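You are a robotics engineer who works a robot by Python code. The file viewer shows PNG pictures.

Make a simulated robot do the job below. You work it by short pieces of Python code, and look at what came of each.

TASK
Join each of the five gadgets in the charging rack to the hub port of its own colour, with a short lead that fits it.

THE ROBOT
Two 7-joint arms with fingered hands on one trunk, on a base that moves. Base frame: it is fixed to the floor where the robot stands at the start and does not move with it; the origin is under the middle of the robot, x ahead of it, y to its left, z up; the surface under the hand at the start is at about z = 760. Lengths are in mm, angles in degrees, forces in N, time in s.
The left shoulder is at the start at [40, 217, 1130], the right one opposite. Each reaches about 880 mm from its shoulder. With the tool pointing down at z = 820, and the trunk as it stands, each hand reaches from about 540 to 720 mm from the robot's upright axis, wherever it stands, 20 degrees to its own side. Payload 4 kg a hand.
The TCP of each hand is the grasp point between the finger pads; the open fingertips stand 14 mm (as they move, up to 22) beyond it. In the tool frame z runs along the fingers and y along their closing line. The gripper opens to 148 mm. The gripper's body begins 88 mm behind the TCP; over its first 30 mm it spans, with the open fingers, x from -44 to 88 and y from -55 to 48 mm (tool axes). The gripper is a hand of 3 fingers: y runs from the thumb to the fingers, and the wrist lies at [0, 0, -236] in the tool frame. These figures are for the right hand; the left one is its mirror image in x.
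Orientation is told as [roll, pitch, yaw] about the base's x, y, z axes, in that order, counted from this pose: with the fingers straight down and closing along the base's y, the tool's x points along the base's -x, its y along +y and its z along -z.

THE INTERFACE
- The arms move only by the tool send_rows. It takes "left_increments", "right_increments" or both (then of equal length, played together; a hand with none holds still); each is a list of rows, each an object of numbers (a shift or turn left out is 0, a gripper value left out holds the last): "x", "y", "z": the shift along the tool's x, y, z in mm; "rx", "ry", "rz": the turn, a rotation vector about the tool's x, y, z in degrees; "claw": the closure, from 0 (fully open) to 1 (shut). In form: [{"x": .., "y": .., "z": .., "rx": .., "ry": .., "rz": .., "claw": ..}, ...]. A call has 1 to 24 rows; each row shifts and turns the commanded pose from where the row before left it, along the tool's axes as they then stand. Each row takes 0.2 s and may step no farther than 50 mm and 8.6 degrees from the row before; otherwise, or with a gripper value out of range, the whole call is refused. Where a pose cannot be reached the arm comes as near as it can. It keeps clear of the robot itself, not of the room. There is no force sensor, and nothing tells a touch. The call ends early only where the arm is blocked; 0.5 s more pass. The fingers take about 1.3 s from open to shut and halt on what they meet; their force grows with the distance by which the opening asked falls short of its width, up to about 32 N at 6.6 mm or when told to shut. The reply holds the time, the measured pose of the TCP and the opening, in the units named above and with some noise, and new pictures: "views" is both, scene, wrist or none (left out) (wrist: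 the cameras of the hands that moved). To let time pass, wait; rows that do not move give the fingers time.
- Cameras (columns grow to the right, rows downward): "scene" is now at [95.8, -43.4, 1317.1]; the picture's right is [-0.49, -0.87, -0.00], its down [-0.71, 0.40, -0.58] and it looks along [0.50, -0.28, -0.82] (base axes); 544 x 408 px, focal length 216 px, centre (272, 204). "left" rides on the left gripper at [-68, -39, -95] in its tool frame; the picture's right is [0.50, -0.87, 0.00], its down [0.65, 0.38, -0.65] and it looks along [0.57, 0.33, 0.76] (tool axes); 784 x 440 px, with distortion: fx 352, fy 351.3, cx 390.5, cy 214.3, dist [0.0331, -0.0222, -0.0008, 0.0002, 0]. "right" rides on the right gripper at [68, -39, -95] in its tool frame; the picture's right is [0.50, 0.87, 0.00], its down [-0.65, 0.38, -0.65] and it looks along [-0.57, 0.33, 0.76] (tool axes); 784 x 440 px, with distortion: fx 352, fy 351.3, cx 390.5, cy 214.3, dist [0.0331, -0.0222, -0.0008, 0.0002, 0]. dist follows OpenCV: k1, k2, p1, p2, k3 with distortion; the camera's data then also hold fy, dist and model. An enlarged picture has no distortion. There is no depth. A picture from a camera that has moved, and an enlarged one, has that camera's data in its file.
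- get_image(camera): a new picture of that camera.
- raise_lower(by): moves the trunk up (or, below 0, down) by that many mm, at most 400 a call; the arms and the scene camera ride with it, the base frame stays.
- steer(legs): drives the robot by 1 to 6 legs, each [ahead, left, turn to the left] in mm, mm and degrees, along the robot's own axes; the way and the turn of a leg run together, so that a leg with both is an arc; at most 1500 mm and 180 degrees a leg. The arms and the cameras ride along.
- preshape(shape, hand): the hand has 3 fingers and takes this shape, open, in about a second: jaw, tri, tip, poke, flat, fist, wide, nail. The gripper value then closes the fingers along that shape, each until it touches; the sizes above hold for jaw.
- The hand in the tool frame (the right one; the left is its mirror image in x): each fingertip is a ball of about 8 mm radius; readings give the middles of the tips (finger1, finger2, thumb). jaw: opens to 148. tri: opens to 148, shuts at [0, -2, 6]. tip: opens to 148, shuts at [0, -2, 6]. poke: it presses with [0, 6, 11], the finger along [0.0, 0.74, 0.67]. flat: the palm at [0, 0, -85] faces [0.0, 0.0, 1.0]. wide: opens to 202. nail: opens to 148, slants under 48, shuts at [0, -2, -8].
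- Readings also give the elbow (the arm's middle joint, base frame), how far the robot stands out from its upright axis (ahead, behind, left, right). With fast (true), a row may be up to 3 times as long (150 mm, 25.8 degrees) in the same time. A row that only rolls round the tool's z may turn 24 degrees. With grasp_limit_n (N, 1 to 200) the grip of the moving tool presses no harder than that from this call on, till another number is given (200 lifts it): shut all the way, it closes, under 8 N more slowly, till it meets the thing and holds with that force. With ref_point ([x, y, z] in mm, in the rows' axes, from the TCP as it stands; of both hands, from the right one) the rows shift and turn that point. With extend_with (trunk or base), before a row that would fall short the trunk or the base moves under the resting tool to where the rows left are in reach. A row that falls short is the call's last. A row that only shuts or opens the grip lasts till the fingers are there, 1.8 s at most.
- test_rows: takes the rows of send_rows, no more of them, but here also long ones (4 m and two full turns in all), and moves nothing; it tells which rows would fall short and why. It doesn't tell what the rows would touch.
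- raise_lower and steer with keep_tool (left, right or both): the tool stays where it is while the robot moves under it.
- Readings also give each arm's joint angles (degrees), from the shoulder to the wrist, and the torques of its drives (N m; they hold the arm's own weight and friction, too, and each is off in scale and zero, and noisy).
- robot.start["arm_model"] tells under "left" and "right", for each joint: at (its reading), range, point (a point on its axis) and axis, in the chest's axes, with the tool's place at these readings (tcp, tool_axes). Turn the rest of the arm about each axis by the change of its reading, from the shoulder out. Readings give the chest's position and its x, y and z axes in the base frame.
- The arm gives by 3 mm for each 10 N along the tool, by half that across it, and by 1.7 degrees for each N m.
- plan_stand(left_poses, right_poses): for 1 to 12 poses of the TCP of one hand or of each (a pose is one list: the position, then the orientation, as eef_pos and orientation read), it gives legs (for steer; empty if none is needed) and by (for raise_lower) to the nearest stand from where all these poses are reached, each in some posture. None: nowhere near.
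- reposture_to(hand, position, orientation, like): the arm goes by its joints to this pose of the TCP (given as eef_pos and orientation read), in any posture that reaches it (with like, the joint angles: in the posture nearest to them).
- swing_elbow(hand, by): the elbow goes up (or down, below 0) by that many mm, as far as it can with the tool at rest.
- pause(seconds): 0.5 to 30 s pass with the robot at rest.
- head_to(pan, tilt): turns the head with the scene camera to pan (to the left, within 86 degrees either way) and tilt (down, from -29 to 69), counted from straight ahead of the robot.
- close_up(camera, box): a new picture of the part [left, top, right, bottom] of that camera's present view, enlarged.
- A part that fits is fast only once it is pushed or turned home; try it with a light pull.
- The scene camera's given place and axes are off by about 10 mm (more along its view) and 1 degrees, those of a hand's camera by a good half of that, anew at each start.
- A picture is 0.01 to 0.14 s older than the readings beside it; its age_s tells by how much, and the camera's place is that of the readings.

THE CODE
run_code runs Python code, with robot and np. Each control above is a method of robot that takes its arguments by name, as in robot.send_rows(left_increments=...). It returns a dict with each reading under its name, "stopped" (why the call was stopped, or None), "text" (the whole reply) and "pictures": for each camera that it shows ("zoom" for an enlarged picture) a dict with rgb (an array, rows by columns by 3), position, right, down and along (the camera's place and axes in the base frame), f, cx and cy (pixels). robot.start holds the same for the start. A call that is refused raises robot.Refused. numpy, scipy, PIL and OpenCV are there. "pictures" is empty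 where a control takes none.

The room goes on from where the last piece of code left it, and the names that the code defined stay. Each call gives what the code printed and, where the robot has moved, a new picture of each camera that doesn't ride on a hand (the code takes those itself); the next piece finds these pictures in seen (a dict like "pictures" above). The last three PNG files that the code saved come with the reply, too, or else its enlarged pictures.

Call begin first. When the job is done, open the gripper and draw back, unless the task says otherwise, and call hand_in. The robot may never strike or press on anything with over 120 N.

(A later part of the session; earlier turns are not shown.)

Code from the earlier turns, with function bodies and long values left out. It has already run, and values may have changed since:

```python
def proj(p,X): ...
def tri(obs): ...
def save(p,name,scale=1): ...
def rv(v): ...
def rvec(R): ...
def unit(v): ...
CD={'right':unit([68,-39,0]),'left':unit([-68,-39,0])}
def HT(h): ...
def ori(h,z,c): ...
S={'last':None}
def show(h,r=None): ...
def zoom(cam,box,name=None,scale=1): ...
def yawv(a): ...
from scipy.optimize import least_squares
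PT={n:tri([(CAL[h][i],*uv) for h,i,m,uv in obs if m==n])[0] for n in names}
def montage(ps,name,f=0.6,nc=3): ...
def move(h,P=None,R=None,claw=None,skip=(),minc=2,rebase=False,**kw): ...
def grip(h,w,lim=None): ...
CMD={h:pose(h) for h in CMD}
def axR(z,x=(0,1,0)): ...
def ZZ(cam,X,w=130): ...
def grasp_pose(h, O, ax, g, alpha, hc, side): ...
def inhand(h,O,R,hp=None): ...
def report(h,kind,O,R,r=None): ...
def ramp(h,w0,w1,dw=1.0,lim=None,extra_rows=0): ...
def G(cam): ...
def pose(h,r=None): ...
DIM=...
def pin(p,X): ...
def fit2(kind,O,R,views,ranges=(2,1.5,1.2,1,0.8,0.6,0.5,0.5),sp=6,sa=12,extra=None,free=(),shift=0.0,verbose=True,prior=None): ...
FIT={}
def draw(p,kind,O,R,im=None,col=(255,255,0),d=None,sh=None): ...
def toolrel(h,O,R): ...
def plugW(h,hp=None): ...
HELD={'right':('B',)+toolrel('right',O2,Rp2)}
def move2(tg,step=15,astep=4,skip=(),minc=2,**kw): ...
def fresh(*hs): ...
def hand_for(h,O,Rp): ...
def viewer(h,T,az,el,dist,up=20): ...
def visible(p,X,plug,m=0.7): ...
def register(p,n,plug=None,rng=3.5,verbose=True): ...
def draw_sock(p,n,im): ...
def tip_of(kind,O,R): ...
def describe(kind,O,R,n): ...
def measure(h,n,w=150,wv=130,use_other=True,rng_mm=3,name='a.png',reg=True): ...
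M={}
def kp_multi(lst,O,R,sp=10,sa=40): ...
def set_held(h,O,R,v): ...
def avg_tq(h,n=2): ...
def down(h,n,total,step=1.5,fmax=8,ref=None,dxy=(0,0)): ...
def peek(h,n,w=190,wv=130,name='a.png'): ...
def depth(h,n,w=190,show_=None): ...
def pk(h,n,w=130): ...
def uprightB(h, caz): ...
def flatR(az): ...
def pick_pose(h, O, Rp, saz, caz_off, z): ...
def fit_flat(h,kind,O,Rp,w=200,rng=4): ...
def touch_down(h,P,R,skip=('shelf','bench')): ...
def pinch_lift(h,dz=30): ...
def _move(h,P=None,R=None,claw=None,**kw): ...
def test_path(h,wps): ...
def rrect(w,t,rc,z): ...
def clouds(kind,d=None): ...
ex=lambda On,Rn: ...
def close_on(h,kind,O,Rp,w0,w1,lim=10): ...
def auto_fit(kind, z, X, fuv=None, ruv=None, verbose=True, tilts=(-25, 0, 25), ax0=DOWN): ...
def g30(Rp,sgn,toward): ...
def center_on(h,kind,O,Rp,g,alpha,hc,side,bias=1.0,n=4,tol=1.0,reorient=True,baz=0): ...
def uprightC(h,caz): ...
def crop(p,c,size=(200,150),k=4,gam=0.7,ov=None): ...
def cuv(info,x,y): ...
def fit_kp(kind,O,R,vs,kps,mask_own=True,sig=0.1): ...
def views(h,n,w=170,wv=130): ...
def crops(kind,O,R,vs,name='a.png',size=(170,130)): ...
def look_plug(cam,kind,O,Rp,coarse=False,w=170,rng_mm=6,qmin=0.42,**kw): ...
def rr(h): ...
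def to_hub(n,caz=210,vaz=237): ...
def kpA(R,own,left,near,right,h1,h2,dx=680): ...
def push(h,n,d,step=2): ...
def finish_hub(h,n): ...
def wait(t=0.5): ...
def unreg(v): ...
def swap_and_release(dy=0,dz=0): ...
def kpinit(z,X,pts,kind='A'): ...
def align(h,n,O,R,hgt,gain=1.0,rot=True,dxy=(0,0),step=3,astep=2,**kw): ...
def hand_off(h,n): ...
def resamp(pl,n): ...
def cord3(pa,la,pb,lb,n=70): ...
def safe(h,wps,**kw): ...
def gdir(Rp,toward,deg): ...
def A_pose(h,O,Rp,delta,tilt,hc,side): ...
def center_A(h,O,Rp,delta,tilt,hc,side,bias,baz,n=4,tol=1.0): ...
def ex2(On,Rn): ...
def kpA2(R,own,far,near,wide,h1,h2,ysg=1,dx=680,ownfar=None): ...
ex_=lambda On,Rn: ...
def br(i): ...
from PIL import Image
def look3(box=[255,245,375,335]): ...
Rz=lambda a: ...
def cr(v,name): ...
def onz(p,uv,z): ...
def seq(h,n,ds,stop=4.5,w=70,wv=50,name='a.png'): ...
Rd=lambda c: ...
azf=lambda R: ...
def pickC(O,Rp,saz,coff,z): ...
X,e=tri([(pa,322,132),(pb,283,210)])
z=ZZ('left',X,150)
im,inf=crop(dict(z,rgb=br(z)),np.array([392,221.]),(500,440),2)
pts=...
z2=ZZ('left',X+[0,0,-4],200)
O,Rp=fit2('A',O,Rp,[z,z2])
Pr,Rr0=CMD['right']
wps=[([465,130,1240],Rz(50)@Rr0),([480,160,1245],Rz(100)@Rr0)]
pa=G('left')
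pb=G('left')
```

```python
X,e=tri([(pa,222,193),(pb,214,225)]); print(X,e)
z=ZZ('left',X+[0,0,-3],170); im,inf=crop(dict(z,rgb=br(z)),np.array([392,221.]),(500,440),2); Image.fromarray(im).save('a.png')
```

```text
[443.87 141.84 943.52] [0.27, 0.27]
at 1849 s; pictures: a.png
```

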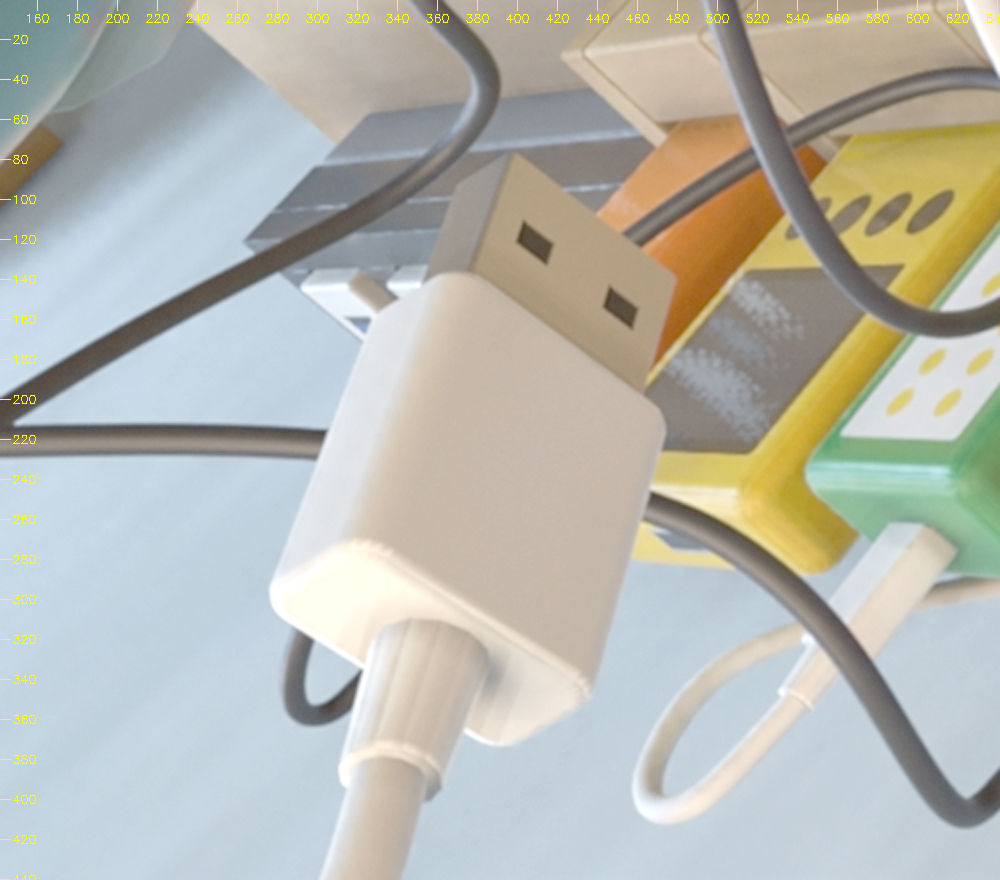

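```python
pts=[((-3.05,2.25,6.8),(408,122)),((3.05,2.25,6.8),(451,154)),((-6,2.25,12),(398,77)),((6,2.25,12),(479,139)),((-6,-2.25,12),(370,95)),((-7.2,3.3,-20.8),(323,272)),((7.2,3.3,-20.8),(436,346)),((7.2,-3.3,-20.8),(392,370)),((-7.2,-3.3,-20.8),(277,298)),((0,0,-28.9),(336,391))]
O,Rp=kpinit(z,X,pts)
O,Rp=fit2('A',O,Rp,[z]); save(draw(z,'A',O,Rp),'a.png'); print('lean',np.degrees(np.arccos(-Rp[2,2])),'az',np.degrees(np.arctan2(Rp[1,2],Rp[0,2])),'normal',Rp[:,1])
for delta in (-13,):
  for side in (1,-1):
    for tilt in (5,12):
        P_,R_,g,off=A_pose('left',O,Rp,delta,tilt,13,side); print(side,tilt,'off',round(off),P_.round(),'z',R_[:,2].round(2),'c',(R_@CD['left']).round(2),'g',g.round(2),test_path('left',[(P_-R_[:,2]*20-g*50,R_),(P_,R_)])[:80])
```

```text
kp cost 44.6
kp cost 3.7
err 1.105773605373146
fit [(127, 189)] O [439.16 149.75 938.09] axis [-0.13 -0.51 -0.85] x [-0.99  0.08  0.1 ]
lean 31.816122649709577 az -104.39952705276836 normal [ 0.02  0.86 -0.52]
1 5 off -2 [442. 159. 954.] z [-0.22 -0.49 -0.85] c [-0.7   0.68 -0.22] g [-0.24 -0.81  0.53] every row is in reach
1 12 off -2 [443. 159. 954.] z [-0.33 -0.45 -0.83] c [-0.67  0.73 -0.13] g [-0.24 -0.81  0.53] every row is in reach
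-1 5 off -2 [442. 159. 954.] z [-0.22 -0.49 -0.85] c [ 0.94  0.13 -0.31] g [-0.24 -0.81  0.53] every row is in reach
-1 12 off -2 [443. 159. 954.] z [-0.33 -0.45 -0.83] c [ 0.91  0.08 -0.4 ] g [-0.24 -0.81  0.53] every row is in reach
at 1849 s; pictures: scene, a.png
```

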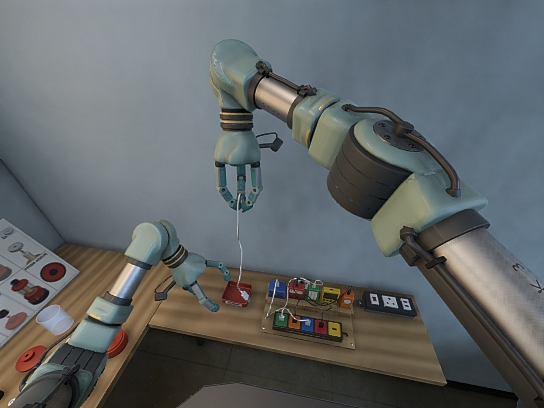

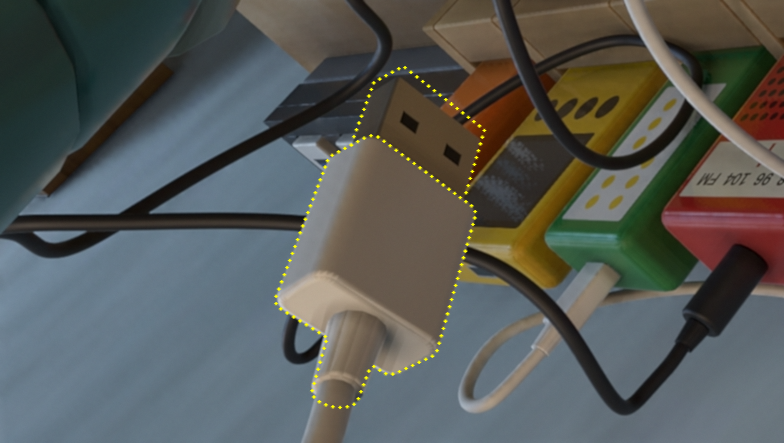

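```python
grip('left',65,200)
g=gdir(Rp,np.array([0,-0.8,0.5]),-13); print(g)
P_,R_=grasp_pose('left',O,Rp[:,2],g,15,13,1); print(P_,R_[:,2],R_@CD['left'])
gg=unit(g-R_[:,2]*(g@R_[:,2]))
safe('left',[(P_-gg*45-R_[:,2]*25,R_)],step=10,astep=4); wait(0.8)
z,O,Rp=look_plug('left','A',O,Rp,coarse=True,w=190); a=draw(z,'A',O,Rp)
g=gdir(Rp,g,-13); P_,R_=grasp_pose('left',O,Rp[:,2],g,15,13,1); gg=unit(g-R_[:,2]*(g@R_[:,2]))
move('left',P_-gg*16-R_[:,2]*3,R_,step=6,astep=3); wait(0.8)
z,O,Rp=look_plug('left','A',O,Rp,w=190)
montage([a,draw(z,'A',O,Rp),br(z['full'])],'a.png',1,2)
```

```text
[-0.24 -0.81  0.53]
[442.   160.61 953.24] [-0.19 -0.7  -0.68] [-0.73  0.57 -0.38]
look q 0.64 [439.8 151.8 938.2] [-0.14 -0.45 -0.88] x az 170
look q 0.43 [437.8 151.7 938. ] [-0.13 -0.47 -0.87] x az 172
at 1855 s; pictures: scene, a.png
```

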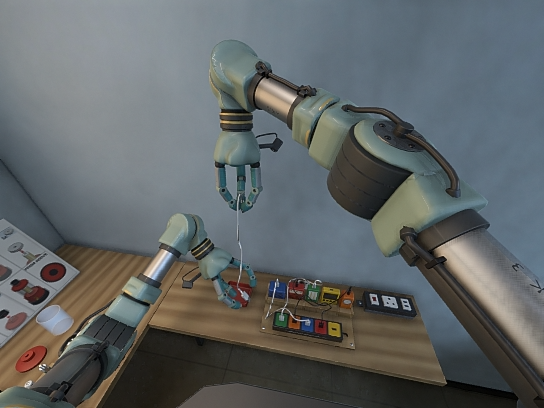

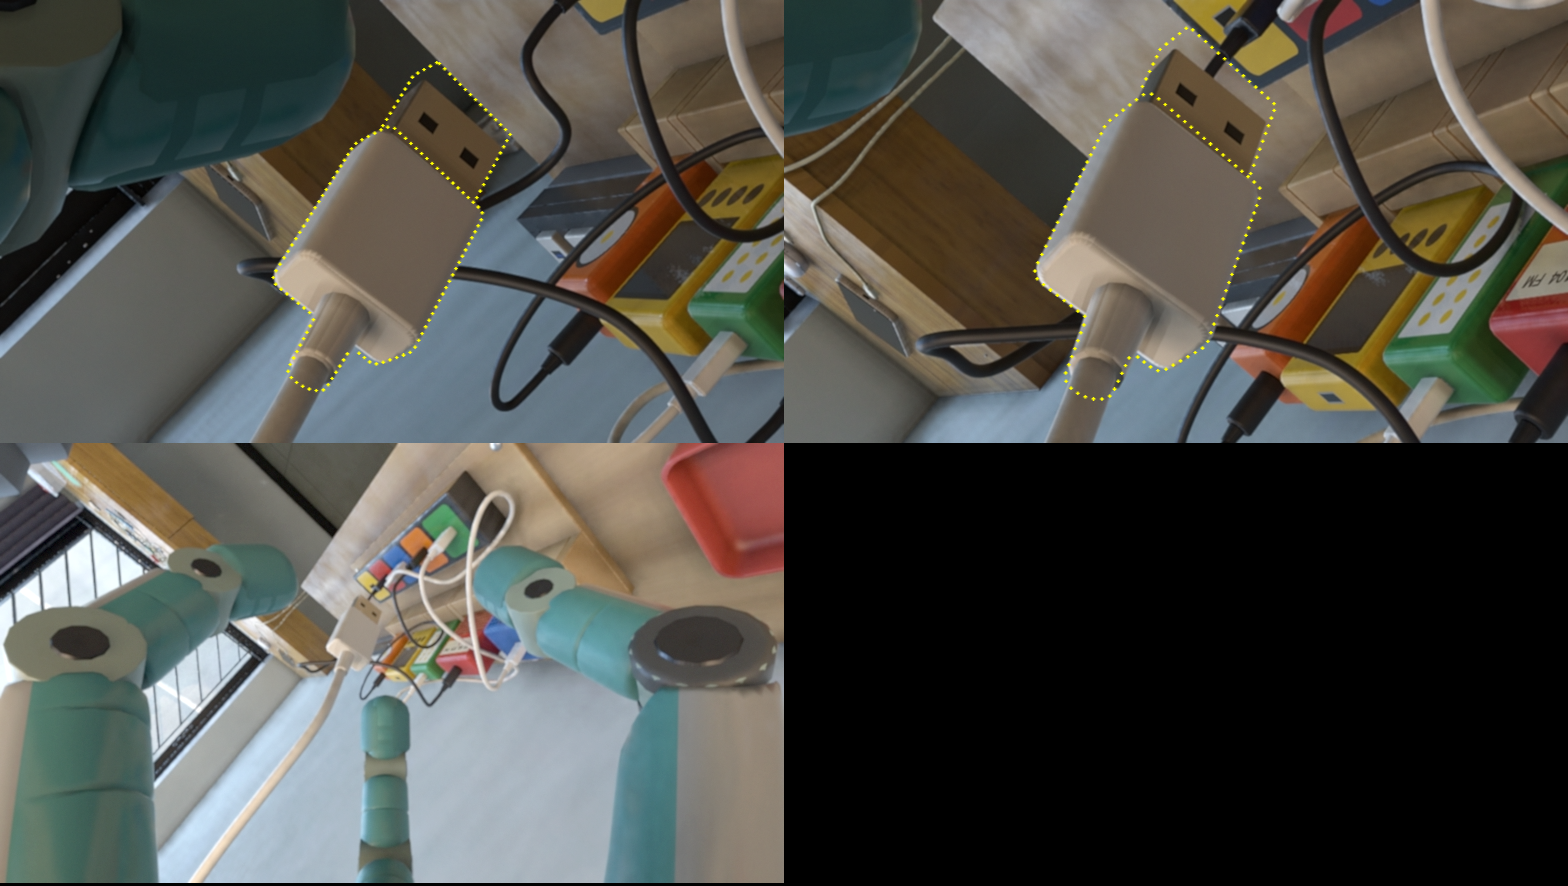

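```python
im,inf=crop(dict(z,rgb=br(z)),np.array([392,221.]),(400,440),2); Image.fromarray(im).save('a.png')
```

```text
at 1855 s; pictures: a.png
```

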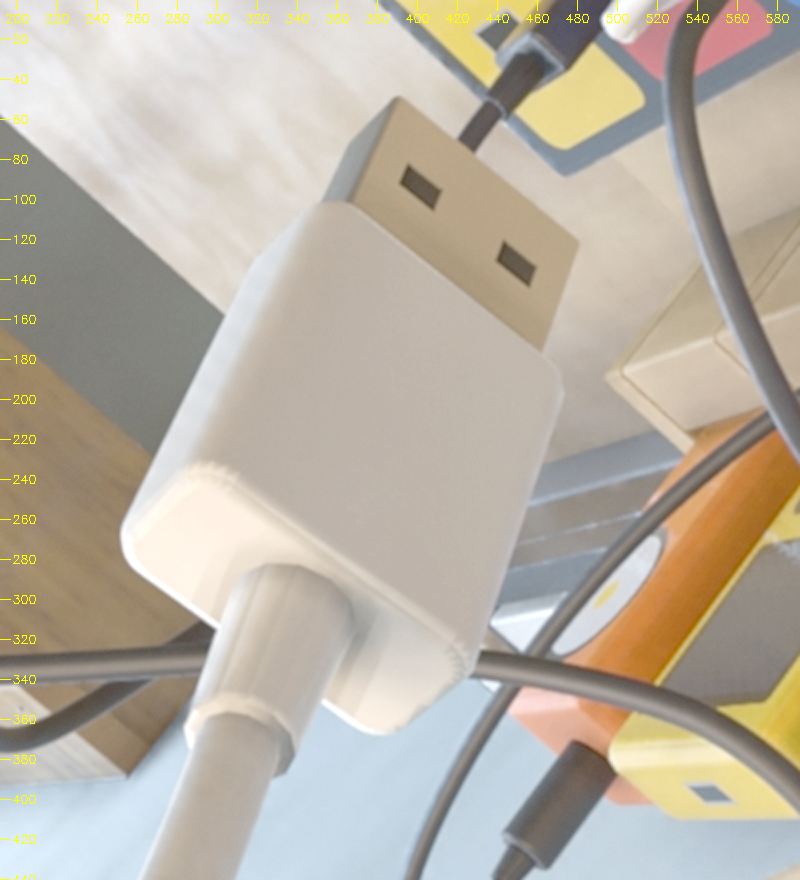

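```python
pts=[((-3.05,2.25,6.8),(401.5,94)),((3.05,2.25,6.8),(449,133)),((-6,2.25,12),(391,48)),((6,2.25,12),(481,121)),((-7.2,3.3,-20.8),(293,233)),((7.2,3.3,-20.8),(425,333)),((7.2,-3.3,-20.8),(383,366)),((-7.2,-3.3,-20.8),(253,272)),((0,0,-28.9),(311,372))]
O3,R3=kpinit(z,O-Rp[:,2]*10+[0,0,10],pts); print(O3,R3[:,2])
sx=1 if np.linalg.norm(proj(z,(O3+R3@[6,2.25,12])[None])[0]-[481,121])<20 else -1
kp=[((a[0]*sx,a[1],a[2]),b) for a,b in pts[:4]]
def ex(On,Rn):
    ppm=z['f']/((On-z['position'])@z['along']); return ((pin(z,np.array([k[0] for k in kp],float)@Rn.T+On)-np.array([k[1] for k in kp],float))/ppm/0.05).ravel()
O4,R4=fit2('A',O3,R3,[z],extra=ex,free=('W','T','L','lr')); d4=dict(FIT['d']); print((ex(O4,R4)*0.05).round(2))
dsave=dict(DIM['A']); DIM['A'].update(d4); im4=draw(z,'A',O4,R4); DIM['A'].update(dsave)
montage([draw(z,'A',O3,R3),im4],'a.png',1,2)
```

```text
kp cost 99.9
kp cost 3.5
err 1.1384506982648728
[438.59 148.21 937.92] [-0.1  -0.56 -0.82]
fit [(126, 170)] O [438.48 148.9  938.19] axis [-0.1  -0.56 -0.82] x [-0.99  0.04  0.09] {'W': np.float64(15.04), 'T': np.float64(8.33), 'L': np.float64(21.12), 'lr': np.float64(8.5)}
[ 0.01 -0.02 -0.01 -0.09 -0.01 -0.03  0.03  0.07]
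at 1855 s; pictures: a.png
```

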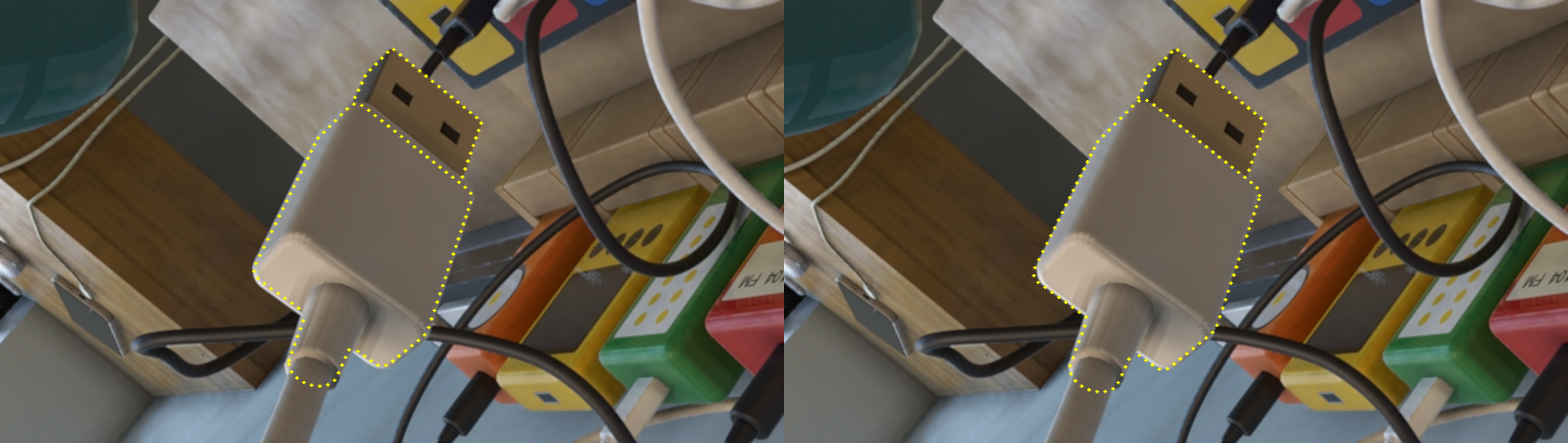

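```python
M['dimA_old']=dsave; DIM['A'].update(T=8.3,lr=8.1)
O,Rp=O4,R4; g=gdir(Rp,g,-13)
z,O,Rp=center_on('left','A',O,Rp,g,14,13,1,bias=2.8,baz=-20)
montage([draw(z,'A',O,Rp),br(z['full'])],'a.png',1,2)
```

```text
off [ -6.6 -14.6   7.2]
look q 0.63 [442.5 148.8 937.4] [-0.12 -0.54 -0.84] x az 175
off [ 1.  -1.6 -0.5]
look q 0.60 [440.2 150.1 937.4] [-0.12 -0.54 -0.83] x az 175
off [0.1 1.1 0.3]
look q 0.63 [441.5 148.3 937. ] [-0.12 -0.54 -0.84] x az 175
off [ 0.  -0.3 -0.3]
tips in plug frame [[38.4, -15.0, -18.7], [-28.6, -29.5, -19.8], [-6.4, 34.8, -2.5]] mean [  1.1  -3.2 -13.7] | tilt 15.7 o [ 2.4  5.7 18.3] ax [0.15 0.22 0.96] x [ 0.75 -0.66  0.04]
at 1861 s; pictures: scene, a.png
```

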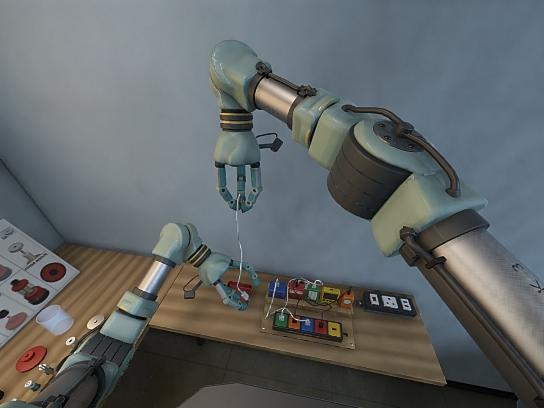

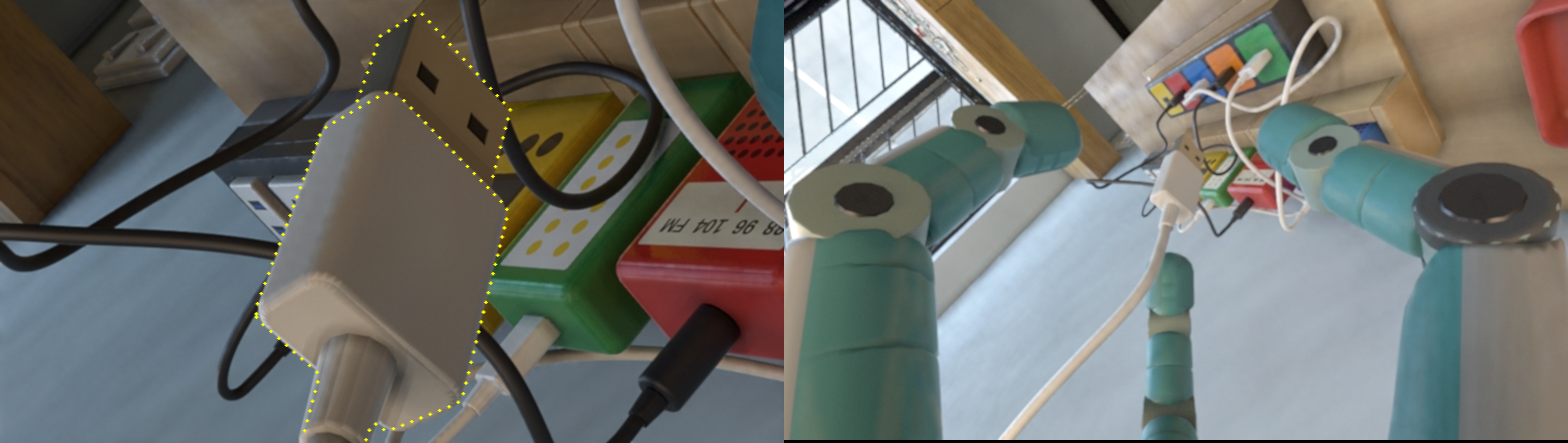

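```python
ramp('left',65,28,2.0); wait(0.5); z0=ZZ('left',O-Rp[:,2]*9,220); print(rr('left'))
ramp('left',28,14,1,lim=12); wait(0.4); z1=ZZ('left',O-Rp[:,2]*9,220); print(rr('left'))
grip('left',10); wait(0.4); print(rr('left')); grip('left',6); wait(0.5); print(rr('left')); grip('left',6,8); wait(0.5); print(rr('left'))
z=ZZ('left',O-Rp[:,2]*9,220); montage([br(z0),br(z1),br(z),br(z['full'])],'a.png',1,2)
```

```text
(28.2, [21.9, 22.1, 21.8], [6.0, 4.8, 5.6])
(15.0, [15.2, 14.6, 15.6], [5.6, 5.6, 6.0])
(9.7, [8.4, 10.5, 11.4], [3.8, 5.7, 5.8])
(6.6, [5.5, 8.7, 10.0], [2.7, 3.9, 4.8])
(8.3, [5.7, 8.5, 11.4], [3.4, 4.2, 5.0])
at 1873 s; pictures: scene, a.png
```

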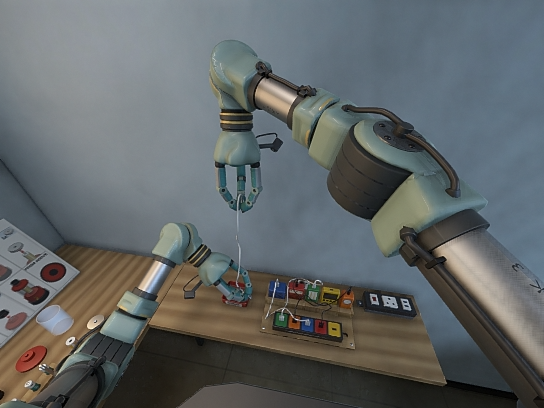

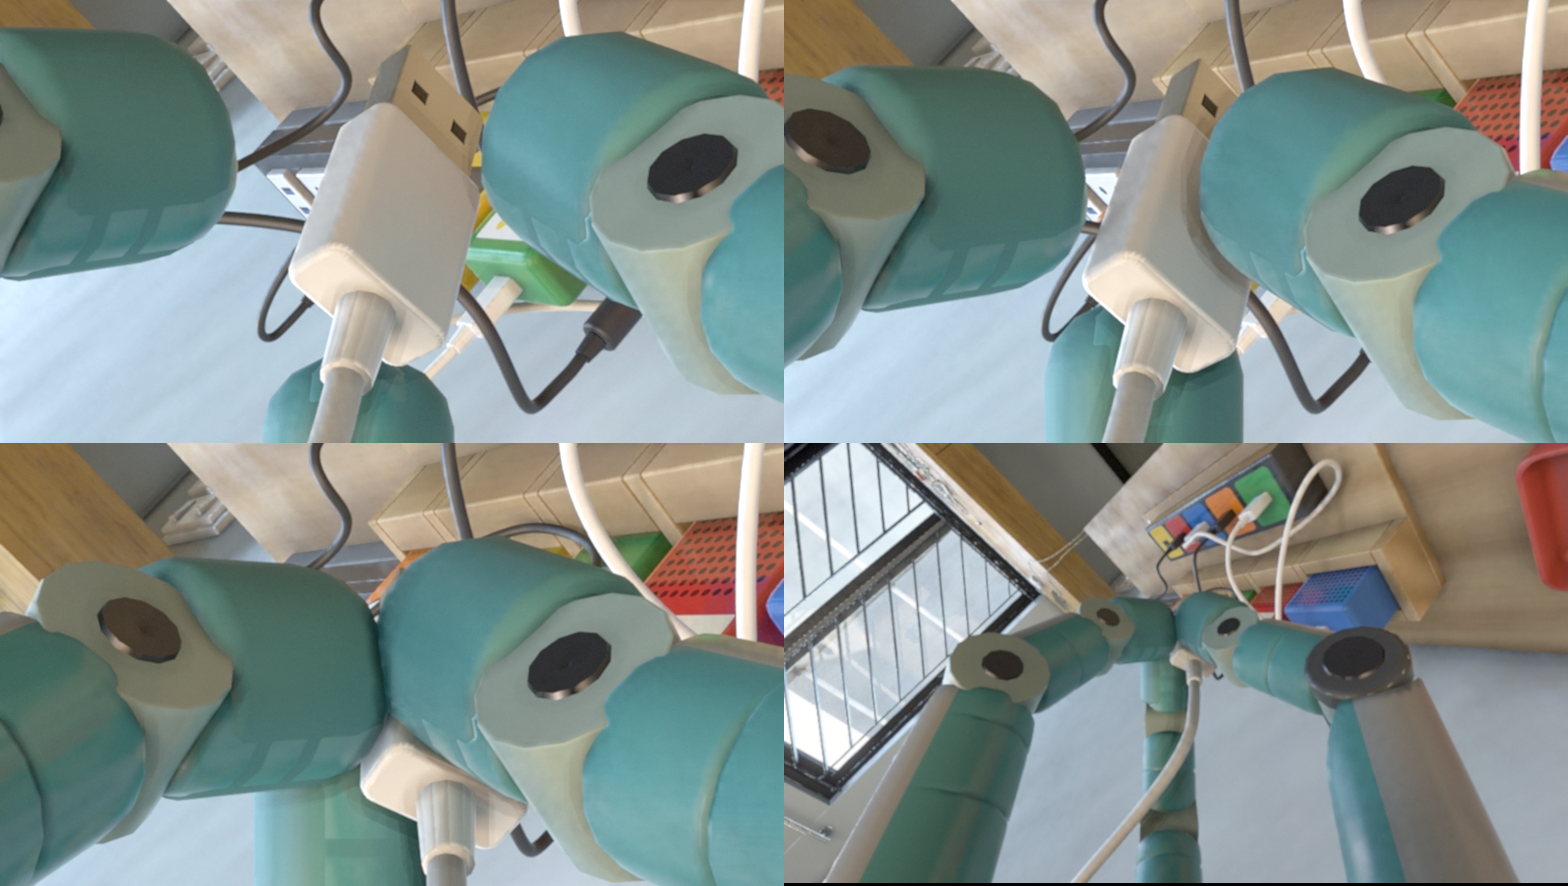

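```python
z=ZZ('left',O-Rp[:,2]*20,150); im,inf=crop(dict(z,rgb=br(z)),np.array([392,221.]),(440,440),2); Image.fromarray(im).save('a.png'); print(rr('left'))
zs=zoom('scene',[215,270,265,315]); Image.fromarray(br(zs)).save('c.png')
```

```text
(8.3, [5.7, 8.5, 11.4], [3.4, 4.2, 5.0])
at 1873 s; pictures: a.png, c.png
```

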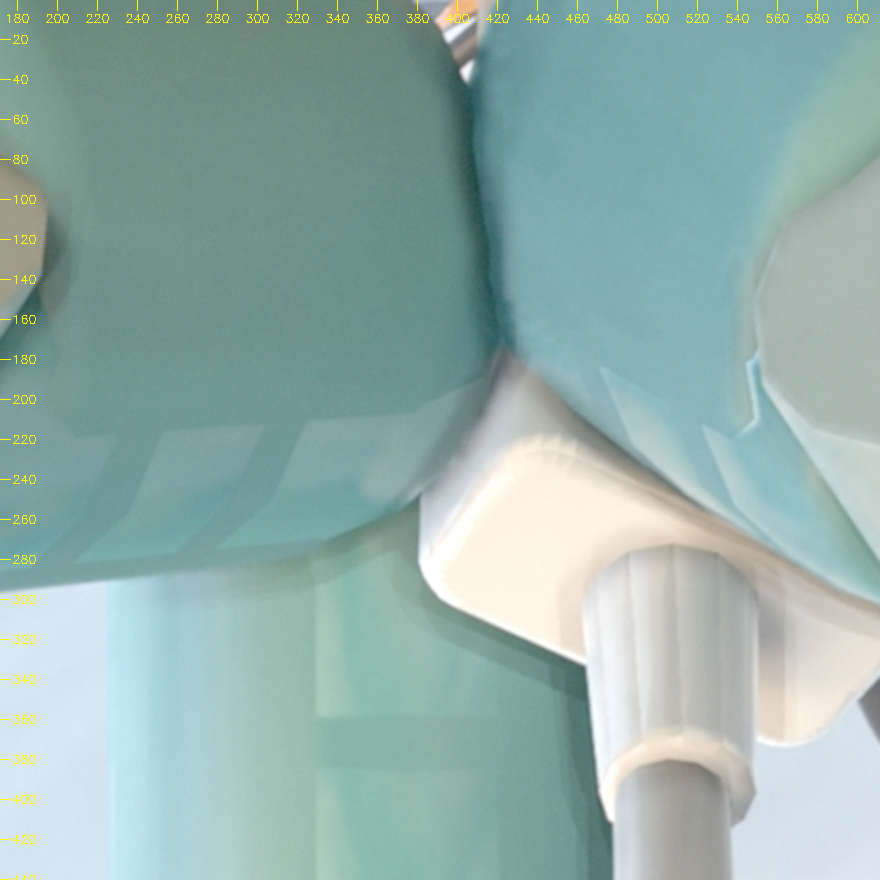

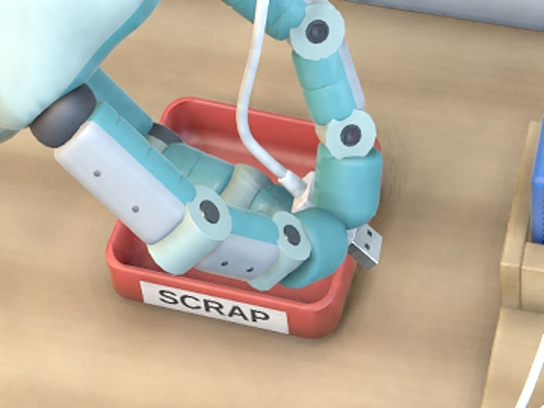

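```python
Ph,Rh=z['hand']
kps=[((-7.2,3.8,-20.8),(437,222)),((-7.2,-3.8,-20.8),(386,288)),((7.2,-3.8,-20.8),(568,372)),((0,0,-29.2),(510,401)),((7.2,3.8,-20.8),(620,312))]
best=None
for sx in (1,-1):
  for sy in (1,-1):
    Mk=np.array([(k[0][0]*sx,k[0][1]*sy,k[0][2]) for k in kps]); U=np.array([k[1] for k in kps],float)
    Ri=axR(Rh[:,2],Rp[:,0]); Oi=Ph+Rh[:,2]*17
    s_=least_squares(lambda x:np.r_[(proj(z,Mk@(Ri@rv(x[3:])).T+Oi+x[:3])-U).ravel()/3,x[:3]/6,x[3:5]/10,x[5:]/40],np.zeros(6))
    if best is None or s_.cost<best[0]: best=(s_.cost,Oi+s_.x[:3],Ri@rv(s_.x[3:]))
print(best[0]); _,O2,R2=best; report('left','A',O2,R2); HELD['left']=('A',)+toolrel('left',O2,R2); print(HELD['left'])
Pl,Rl=hand_for('left',PT['hY']+[0,0,45],uprightC('left',210)); print(Pl,Rl[:,2],Rl@CD['left'])
Pv,Rv=viewer('right',PT['hY'],237,17,310); print(Pv,Rv[:,2],Rv@CD['right'])
print(S['last'].keys())
```

```text
13.303323420770422
tips in plug frame [[16.9, 1.4, -16.5], [7.2, -5.9, -16.3], [5.6, 11.4, -13.9]] mean [  9.9   2.3 -15.6] | tilt 5.4 o [-5.8  9.7 19.9] ax [0.08 0.05 1.  ] x [ 0.5  -0.86  0.01]
('A', array([ 9.85, -5.55, 19.87]), array([[-0.87, -0.5 , -0.04],
       [ 0.5 , -0.86, -0.08],
       [ 0.  , -0.09,  1.  ]]))
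[ 459.9  -130.14  862.96] [ 0.09 -0.01 -1.  ] [-0.87 -0.49 -0.08]
[ 367.54 -264.37  892.32] [ 0.43  0.66 -0.61] [-0.33 -0.51 -0.79]
dict_keys(['stopped', 'text', 'time_s', 'left_eef_pos', 'left_orientation', 'left_gripper_width', 'left_shape', 'left_fingertips', 'left_joint angles', 'left_joint torques', 'left_elbow', 'right_eef_pos', 'right_orientation', 'right_gripper_width', 'right_shape', 'right_fingertips', 'right_joint angles', 'right_joint torques', 'right_elbow', 'trunk travel left (down, up)', 'robot x, y, heading', 'stands out', 'chest position', 'chest axes', 'head pan, tilt', 'pictures'])
at 1873 s; pictures: none, as the robot has not moved
```

```python
ramp('left',8,26,2,lim=8); wait(1.2)
z,O,Rp=look_plug('left','A',O,Rp,w=220); report('left','A',O,Rp); montage([draw(z,'A',O,Rp),br(z)],'a.png',1,2); print(rr('left'))
```

```text
look q 0.63 [446.6 146.4 935.4] [-0.1  -0.55 -0.83] x az 173
tips in plug frame [[26.1, -9.7, -18.1], [-9.6, -15.0, -17.6], [3.5, 18.1, -10.6]] mean [  6.7  -2.2 -15.4] | tilt 14.7 o [-2.   9.2 19.8] ax [0.13 0.22 0.97] x [ 0.78 -0.62  0.04]
(28.1, [20.9, 20.9, 21.1], [5.7, 6.2, 5.1])
at 1877 s; pictures: scene, a.png
```

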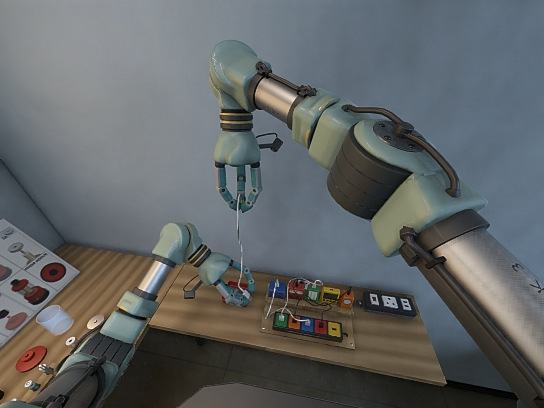

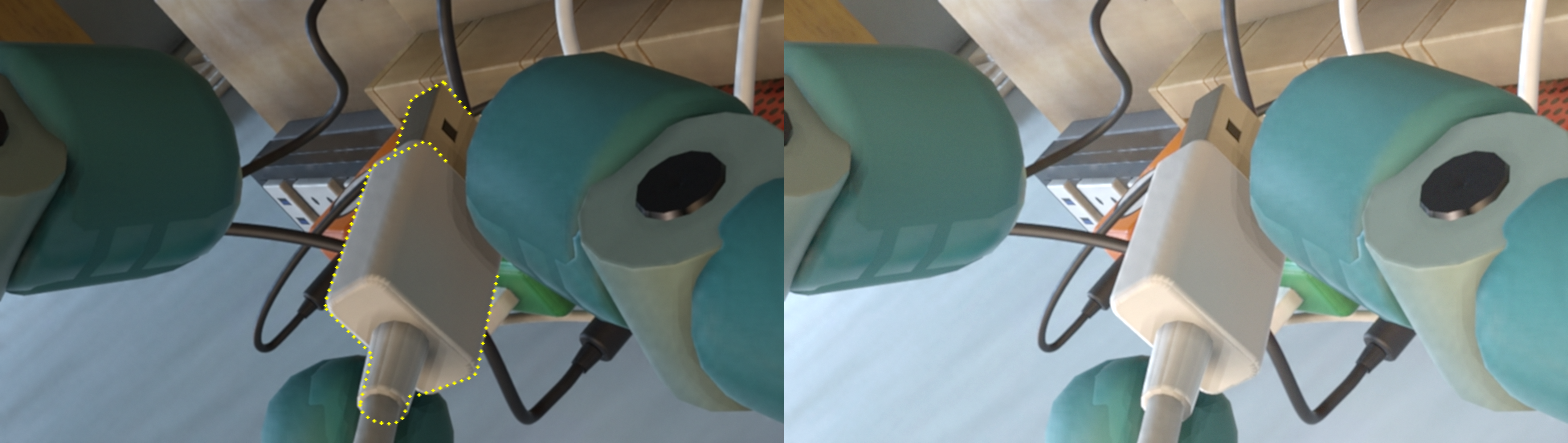

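```python
def place_for(h,O,Rp,o_c,Rc):
    # hand pose such that the plug has canonical in-hand pose (o_c,Rc)
    Rcan=Rp@Rc.T; Rh=Rcan@HT(h).T; return O-Rcan@np.array(o_c),Rh
o_,Rc_=inhand('left',O,Rp,pose('left')); print(o_,Rc_.round(2))
# target: plug x at -57 deg, axis tilted 9 deg toward the cord gap side as now
ax=unit([0.08,0.13,1.0]); xx=np.array([np.cos(np.radians(-56)),np.sin(np.radians(-56)),0]); xx=unit(xx-ax*(xx@ax))*np.sign(Rc_[:,0]@xx)
Rc=np.stack([xx,np.cross(ax,xx),ax],1); ring=np.array([-1.6,2.6,6.0]); oc=ring+ax*13
for it in range(2):
    Pt,Rt=place_for('left',O,Rp,oc,Rc); Pm,Rm_=pose('left'); print('move',(Pt-Pm).round(1),rvec(Rm_.T@Rt).round(1))
    if it==1: Rt=CMD['left'][1]; Pt=O-Rp[:,2]*13-pose('left')[1]@HT('left')@ring
    move('left',CMD['left'][0]+Pt-Pm,Rt,step=3,astep=3); wait(1.0)
    z,O,Rp=look_plug('left','A',O,Rp,w=220); report('left','A',O,Rp)
montage([draw(z,'A',O,Rp),br(z['full'])],'a.png',1,2)
```

```text
[-1.99  9.2  19.81] [[ 0.78  0.61  0.13]
 [-0.62  0.75  0.22]
 [ 0.04 -0.25  0.97]]
move [ 3.8 -0.3 -2.5] [ 5.9 -3.3 16.7]
look q 0.71 [443.5 148.1 937.2] [-0.08 -0.57 -0.82] x az 178
tips in plug frame [[21.3, -0.9, -13.5], [-9.9, -19.1, -12.1], [-10.3, 17.1, -9.0]] mean [  0.4  -1.  -11.6] | tilt 8.5 o [ 1.2  2.4 17. ] ax [0.05 0.14 0.99] x [ 0.49 -0.86  0.1 ]
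move [-2.6  2.   1.3] [-0.3  2.3 -4.6]
look q 0.70 [445.1 147.4 936.1] [-0.09 -0.57 -0.82] x az 178
tips in plug frame [[23.9, 0.3, -15.9], [-7.4, -17.6, -14.7], [-7.5, 18.5, -11.5]] mean [  3.    0.4 -14. ] | tilt 8.5 o [-1.1  4.3 19.3] ax [0.06 0.14 0.99] x [ 0.5  -0.86  0.09]
at 1881 s; pictures: scene, a.png
```

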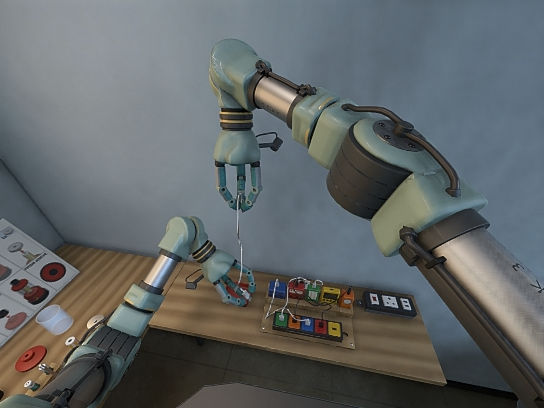

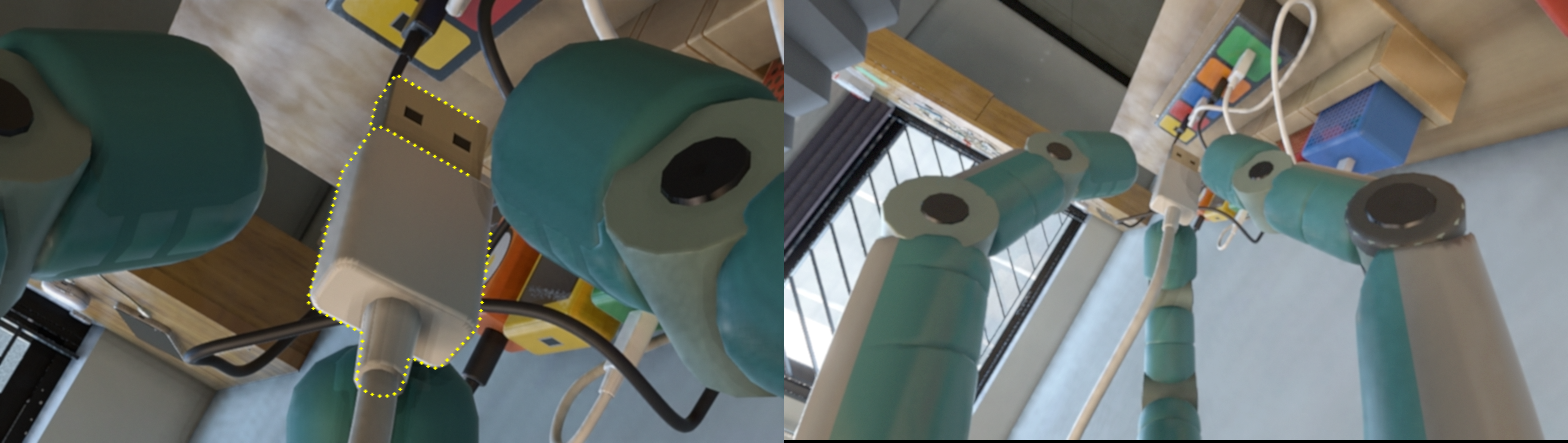

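```python
ims=[]
ramp('left',26,14,1,lim=9); wait(0.4); ims.append(br(ZZ('left',O-Rp[:,2]*12,220))); print(rr('left'))
ramp('left',14,10.5,1.2,lim=9); wait(0.6); z=ZZ('left',O-Rp[:,2]*12,220); ims.append(br(z)); print(rr('left'))
wait(1.5); z=ZZ('left',O-Rp[:,2]*12,220); ims.append(br(z)); print(rr('left'))
montage(ims,'a.png',1,2)
```

```text
(12.3, [11.5, 11.5, 12.8], [4.1, 4.7, 5.1])
(12.8, [8.0, 11.0, 12.1], [3.2, 4.1, 5.4])
(12.4, [8.0, 11.4, 12.1], [3.2, 4.8, 5.4])
at 1888 s; pictures: scene, a.png
```

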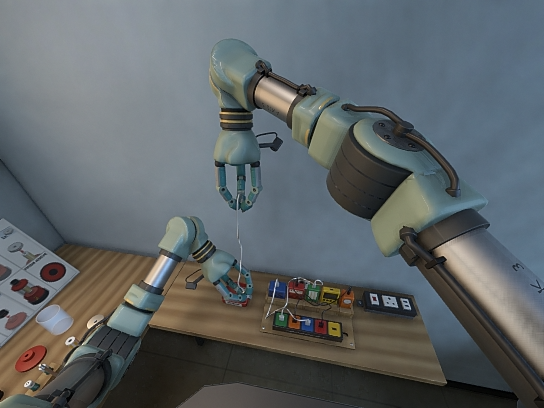

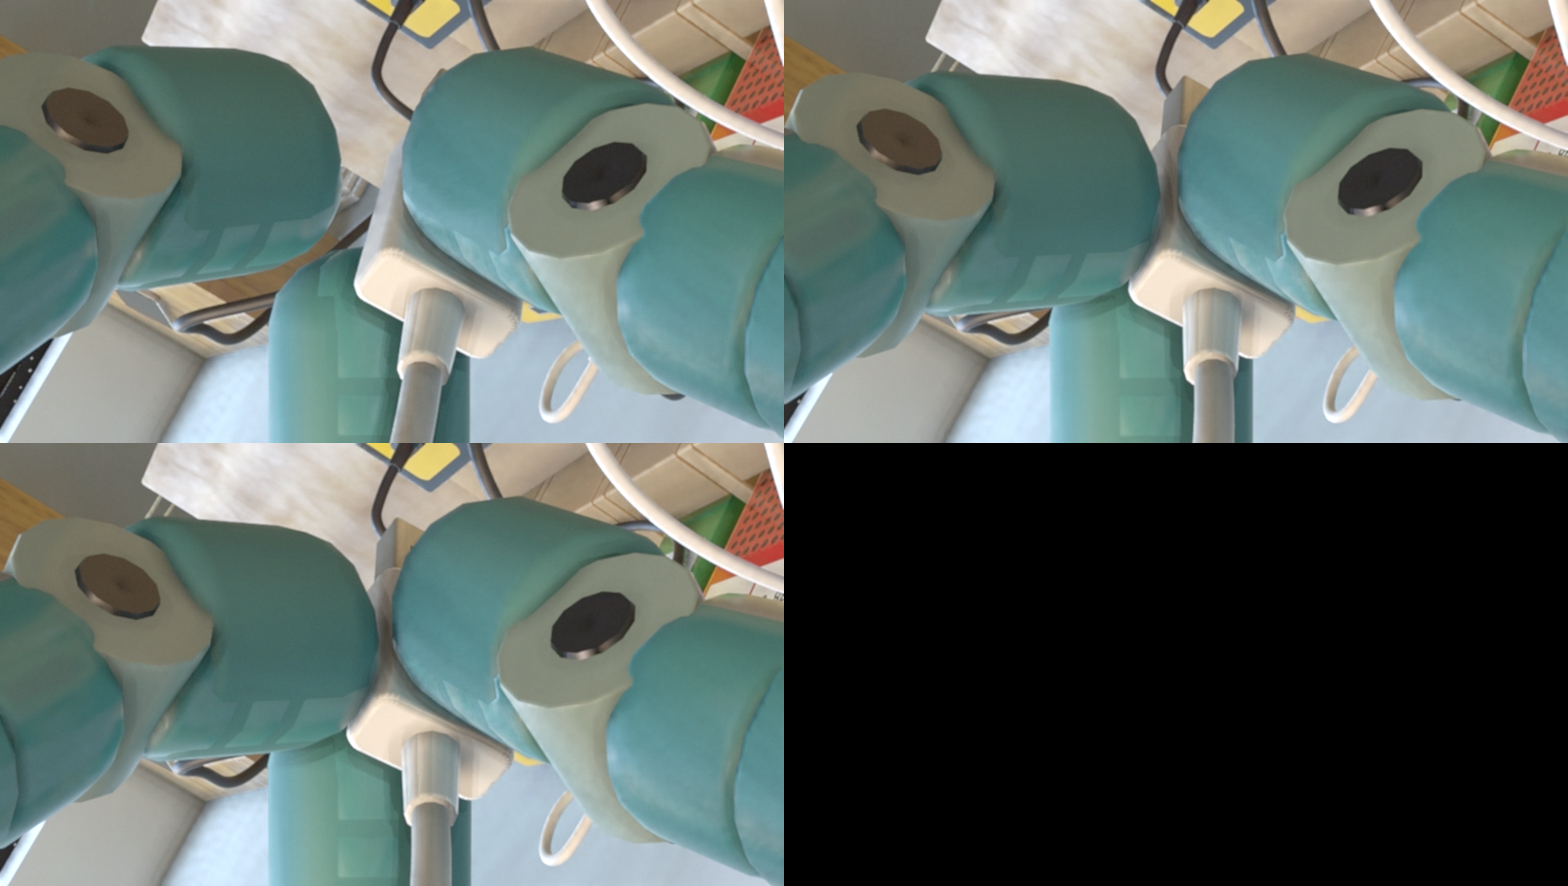

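```python
Ph,Rh=z['hand']
kps=[((-7.2,3.8,-20.8),(385,692-443)),((-7.2,-3.8,-20.8),(349,734-443)),((7.2,-3.8,-20.8),(476,797-443)),((0,0,-29.2),(431,813-443)),((7.2,3.8,-20.8),(512,762-443)),((-6,2.25,12),(399,519-443))]
def inhand_kp(z,kps,xhint):
  Ph,Rh=z['hand']; best=None
  for sx in (1,-1):
    for sy in (1,-1):
      Mk=np.array([(k[0][0]*sx,k[0][1]*sy,k[0][2]) for k in kps]); U=np.array([k[1] for k in kps],float)
      Ri=axR(Rh[:,2],xhint); Oi=Ph+Rh[:,2]*17
      s_=least_squares(lambda x:np.r_[(proj(z,Mk@(Ri@rv(x[3:])).T+Oi+x[:3])-U).ravel()/2,x[:3]/6,x[3:5]/10,x[5:]/40],np.zeros(6))
      if best is None or s_.cost<best[0]: best=(s_.cost,Oi+s_.x[:3],Ri@rv(s_.x[3:]))
  print(best[0]); return best[1:]
O2,R2=inhand_kp(z,kps,Rp[:,0]); report('left','A',O2,R2); HELD['left']=('A',)+toolrel('left',O2,R2); print(HELD['left'])
Pl,Rl=hand_for('left',PT['hY']+[0,0,45],uprightC('left',210)); print(Pl,Rl[:,2],Rl@CD['left'])
Pv,Rv=viewer('right',PT['hY'],237,17,310)
fresh()
Rmid=ori('left',[0,-0.2,-1],yawv(180))
Lw=[([440,130,990],Rmid),([450,20,1010],Rl),([455,-120,1000],Rl),(Pl+[0,0,45],Rl),(Pl,Rl)]
Rw=[([460,40,1235],Rz(50)@Rr0),([445,-110,1190],ori('right',[0,0.3,-0.95],yawv(230))),([410,-270,1090],Rv),(Pv+[10,10,60],Rv),(Pv,Rv)]
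print(test_path('left',Lw)); print(test_path('right',Rw))
for (a,_),(b,_) in zip(Lw,Rw): print(np.linalg.norm(np.array(a)-b).round())
print(np.linalg.norm(pose('left')[0]-pose('right')[0]))
```

```text
25.837848747883548
tips in plug frame [[16.6, 1.8, -17.9], [2.0, -7.4, -16.3], [2.7, 12.2, -15.0]] mean [  7.1   2.2 -16.4] | tilt 2.6 o [-5.8  7.2 20.8] ax [0.02 0.04 1.  ] x [ 0.53 -0.85  0.02]
('A', array([ 8.56, -3.32, 20.76]), array([[-0.88, -0.47,  0.  ],
       [ 0.47, -0.88, -0.05],
       [ 0.02, -0.04,  1.  ]]))
[ 459.94 -127.54  864.05] [ 0.04 -0.02 -1.  ] [-0.86 -0.52 -0.02]
left hand would fall short: row 5, 6, 7, 8, 9, 10, 11, 12, 13 (row 5: the arm would meet the other arm; short by 8.0 mm and 11.0 degrees; another posture of the arm reaches the last pose; with extend_with the robot looks for a place from which the rows are in reach)
every row is in reach
262.0
222.0
181.0
157.0
168.0
295.7216653949146
at 1888 s; pictures: scene
```

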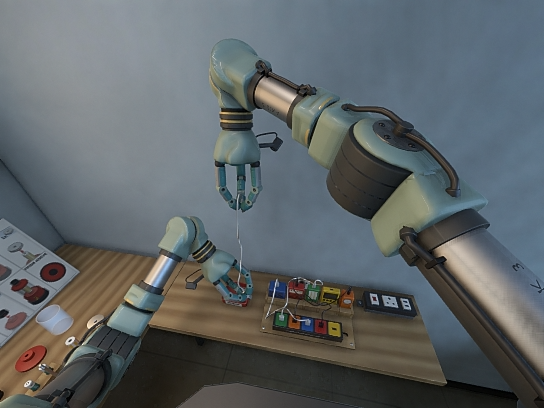

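```python
move2({'left':([440,160,1000],Rmid),'right':([460,20,1225],Rz(50)@Rr0)},step=10); print(rr('left'),rr('right'))
move2({'left':([450,70,1015],Rl),'right':([445,-130,1170],ori('right',[0,0.3,-0.95],yawv(230)))},step=10); print(rr('left'),rr('right'))
print(test_path('left',[([452,-30,1015],Rl)]))
move2({'left':([452,-30,1015],Rl),'right':([425,-250,1120],ori('right',[0.2,0.5,-0.84],yawv(235)))},step=10); print(rr('left'),rr('right'))
show('left'); show('right')
_=look3([235,240,395,360])
```

```text
(12.4, [8.0, 11.4, 12.1], [3.2, 4.8, 5.4]) (0.1, [10.2, 5.2, 7.4], [5.5, 5.5, 5.6])
(11.4, [8.0, 11.4, 12.1], [3.2, 4.8, 5.4]) (0.2, [10.2, 5.2, 7.4], [5.5, 5.5, 5.6])
every row is in reach
(8.3, [12.4, 12.9, 11.5], [4.3, 5.9, 6.3]) (0.2, [10.2, 5.2, 7.4], [5.5, 5.5, 5.6])
left P [ 450.9  -28.8 1013.7] z [ 0.04 -0.03 -1.  ] c [-0.86 -0.52 -0.02] w 8.3 q [  70    9  -74   98  116 -130  102] stop None
right P [ 427.  -251.2 1117. ] z [ 0.2   0.5  -0.84] c [-0.55 -0.66 -0.52] w 0.2 q [ 83  73 -80 122 123 -75 -45] stop None
(8.3, [12.4, 12.9, 11.5], [4.3, 5.9, 6.3]) (0.2, [10.2, 5.2, 7.4], [5.5, 5.5, 5.6])
at 1902 s; pictures: scene, a.png, b.png, c.png
```

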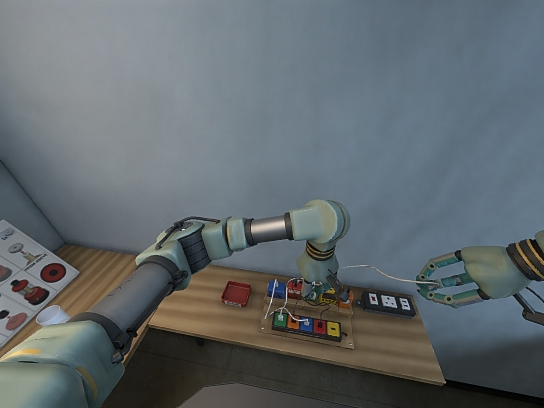

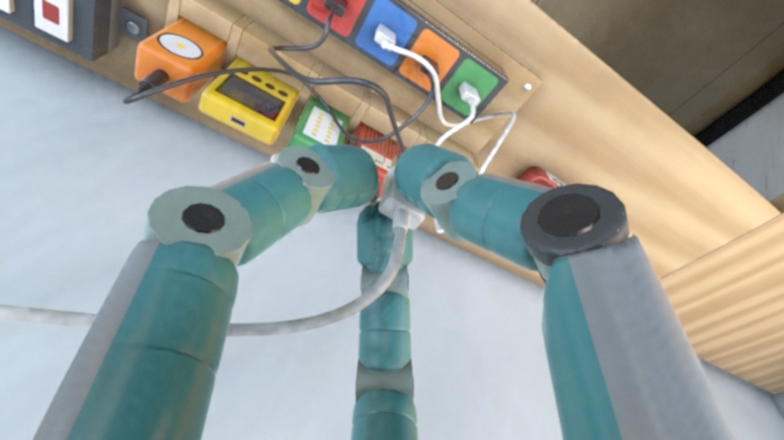

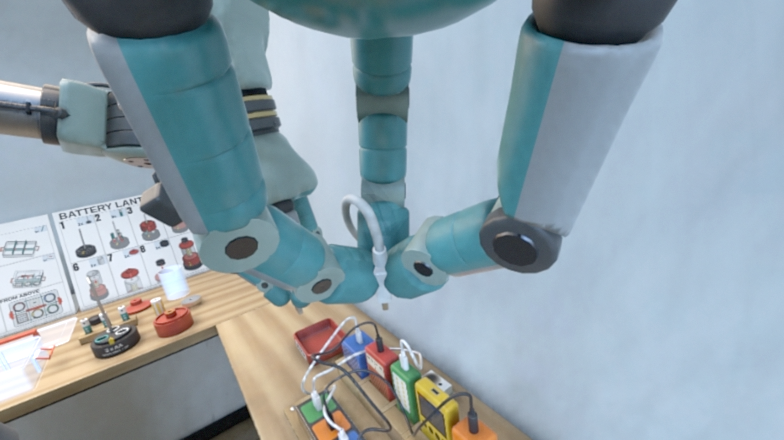

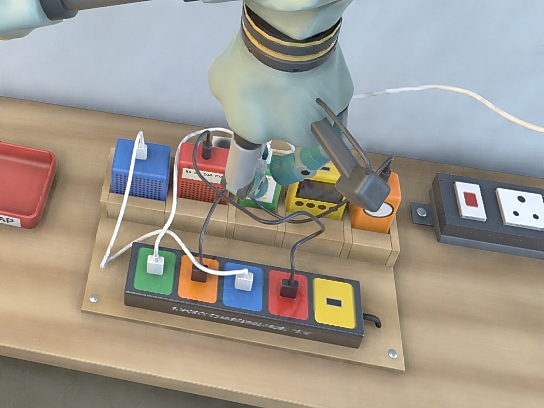

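```python
O,Rp=plugW('left'); z0=ZZ('left',O-Rp[:,2]*12,220)
grip('left',6,8); wait(0.8); print(rr('left')); z=ZZ('left',O-Rp[:,2]*12,220); montage([br(z0),br(z)],'a.png',1,2)
```

```text
(8.5, [7.8, 10.7, 11.4], [4.5, 4.5, 5.2])
at 1903 s; pictures: scene, a.png
```

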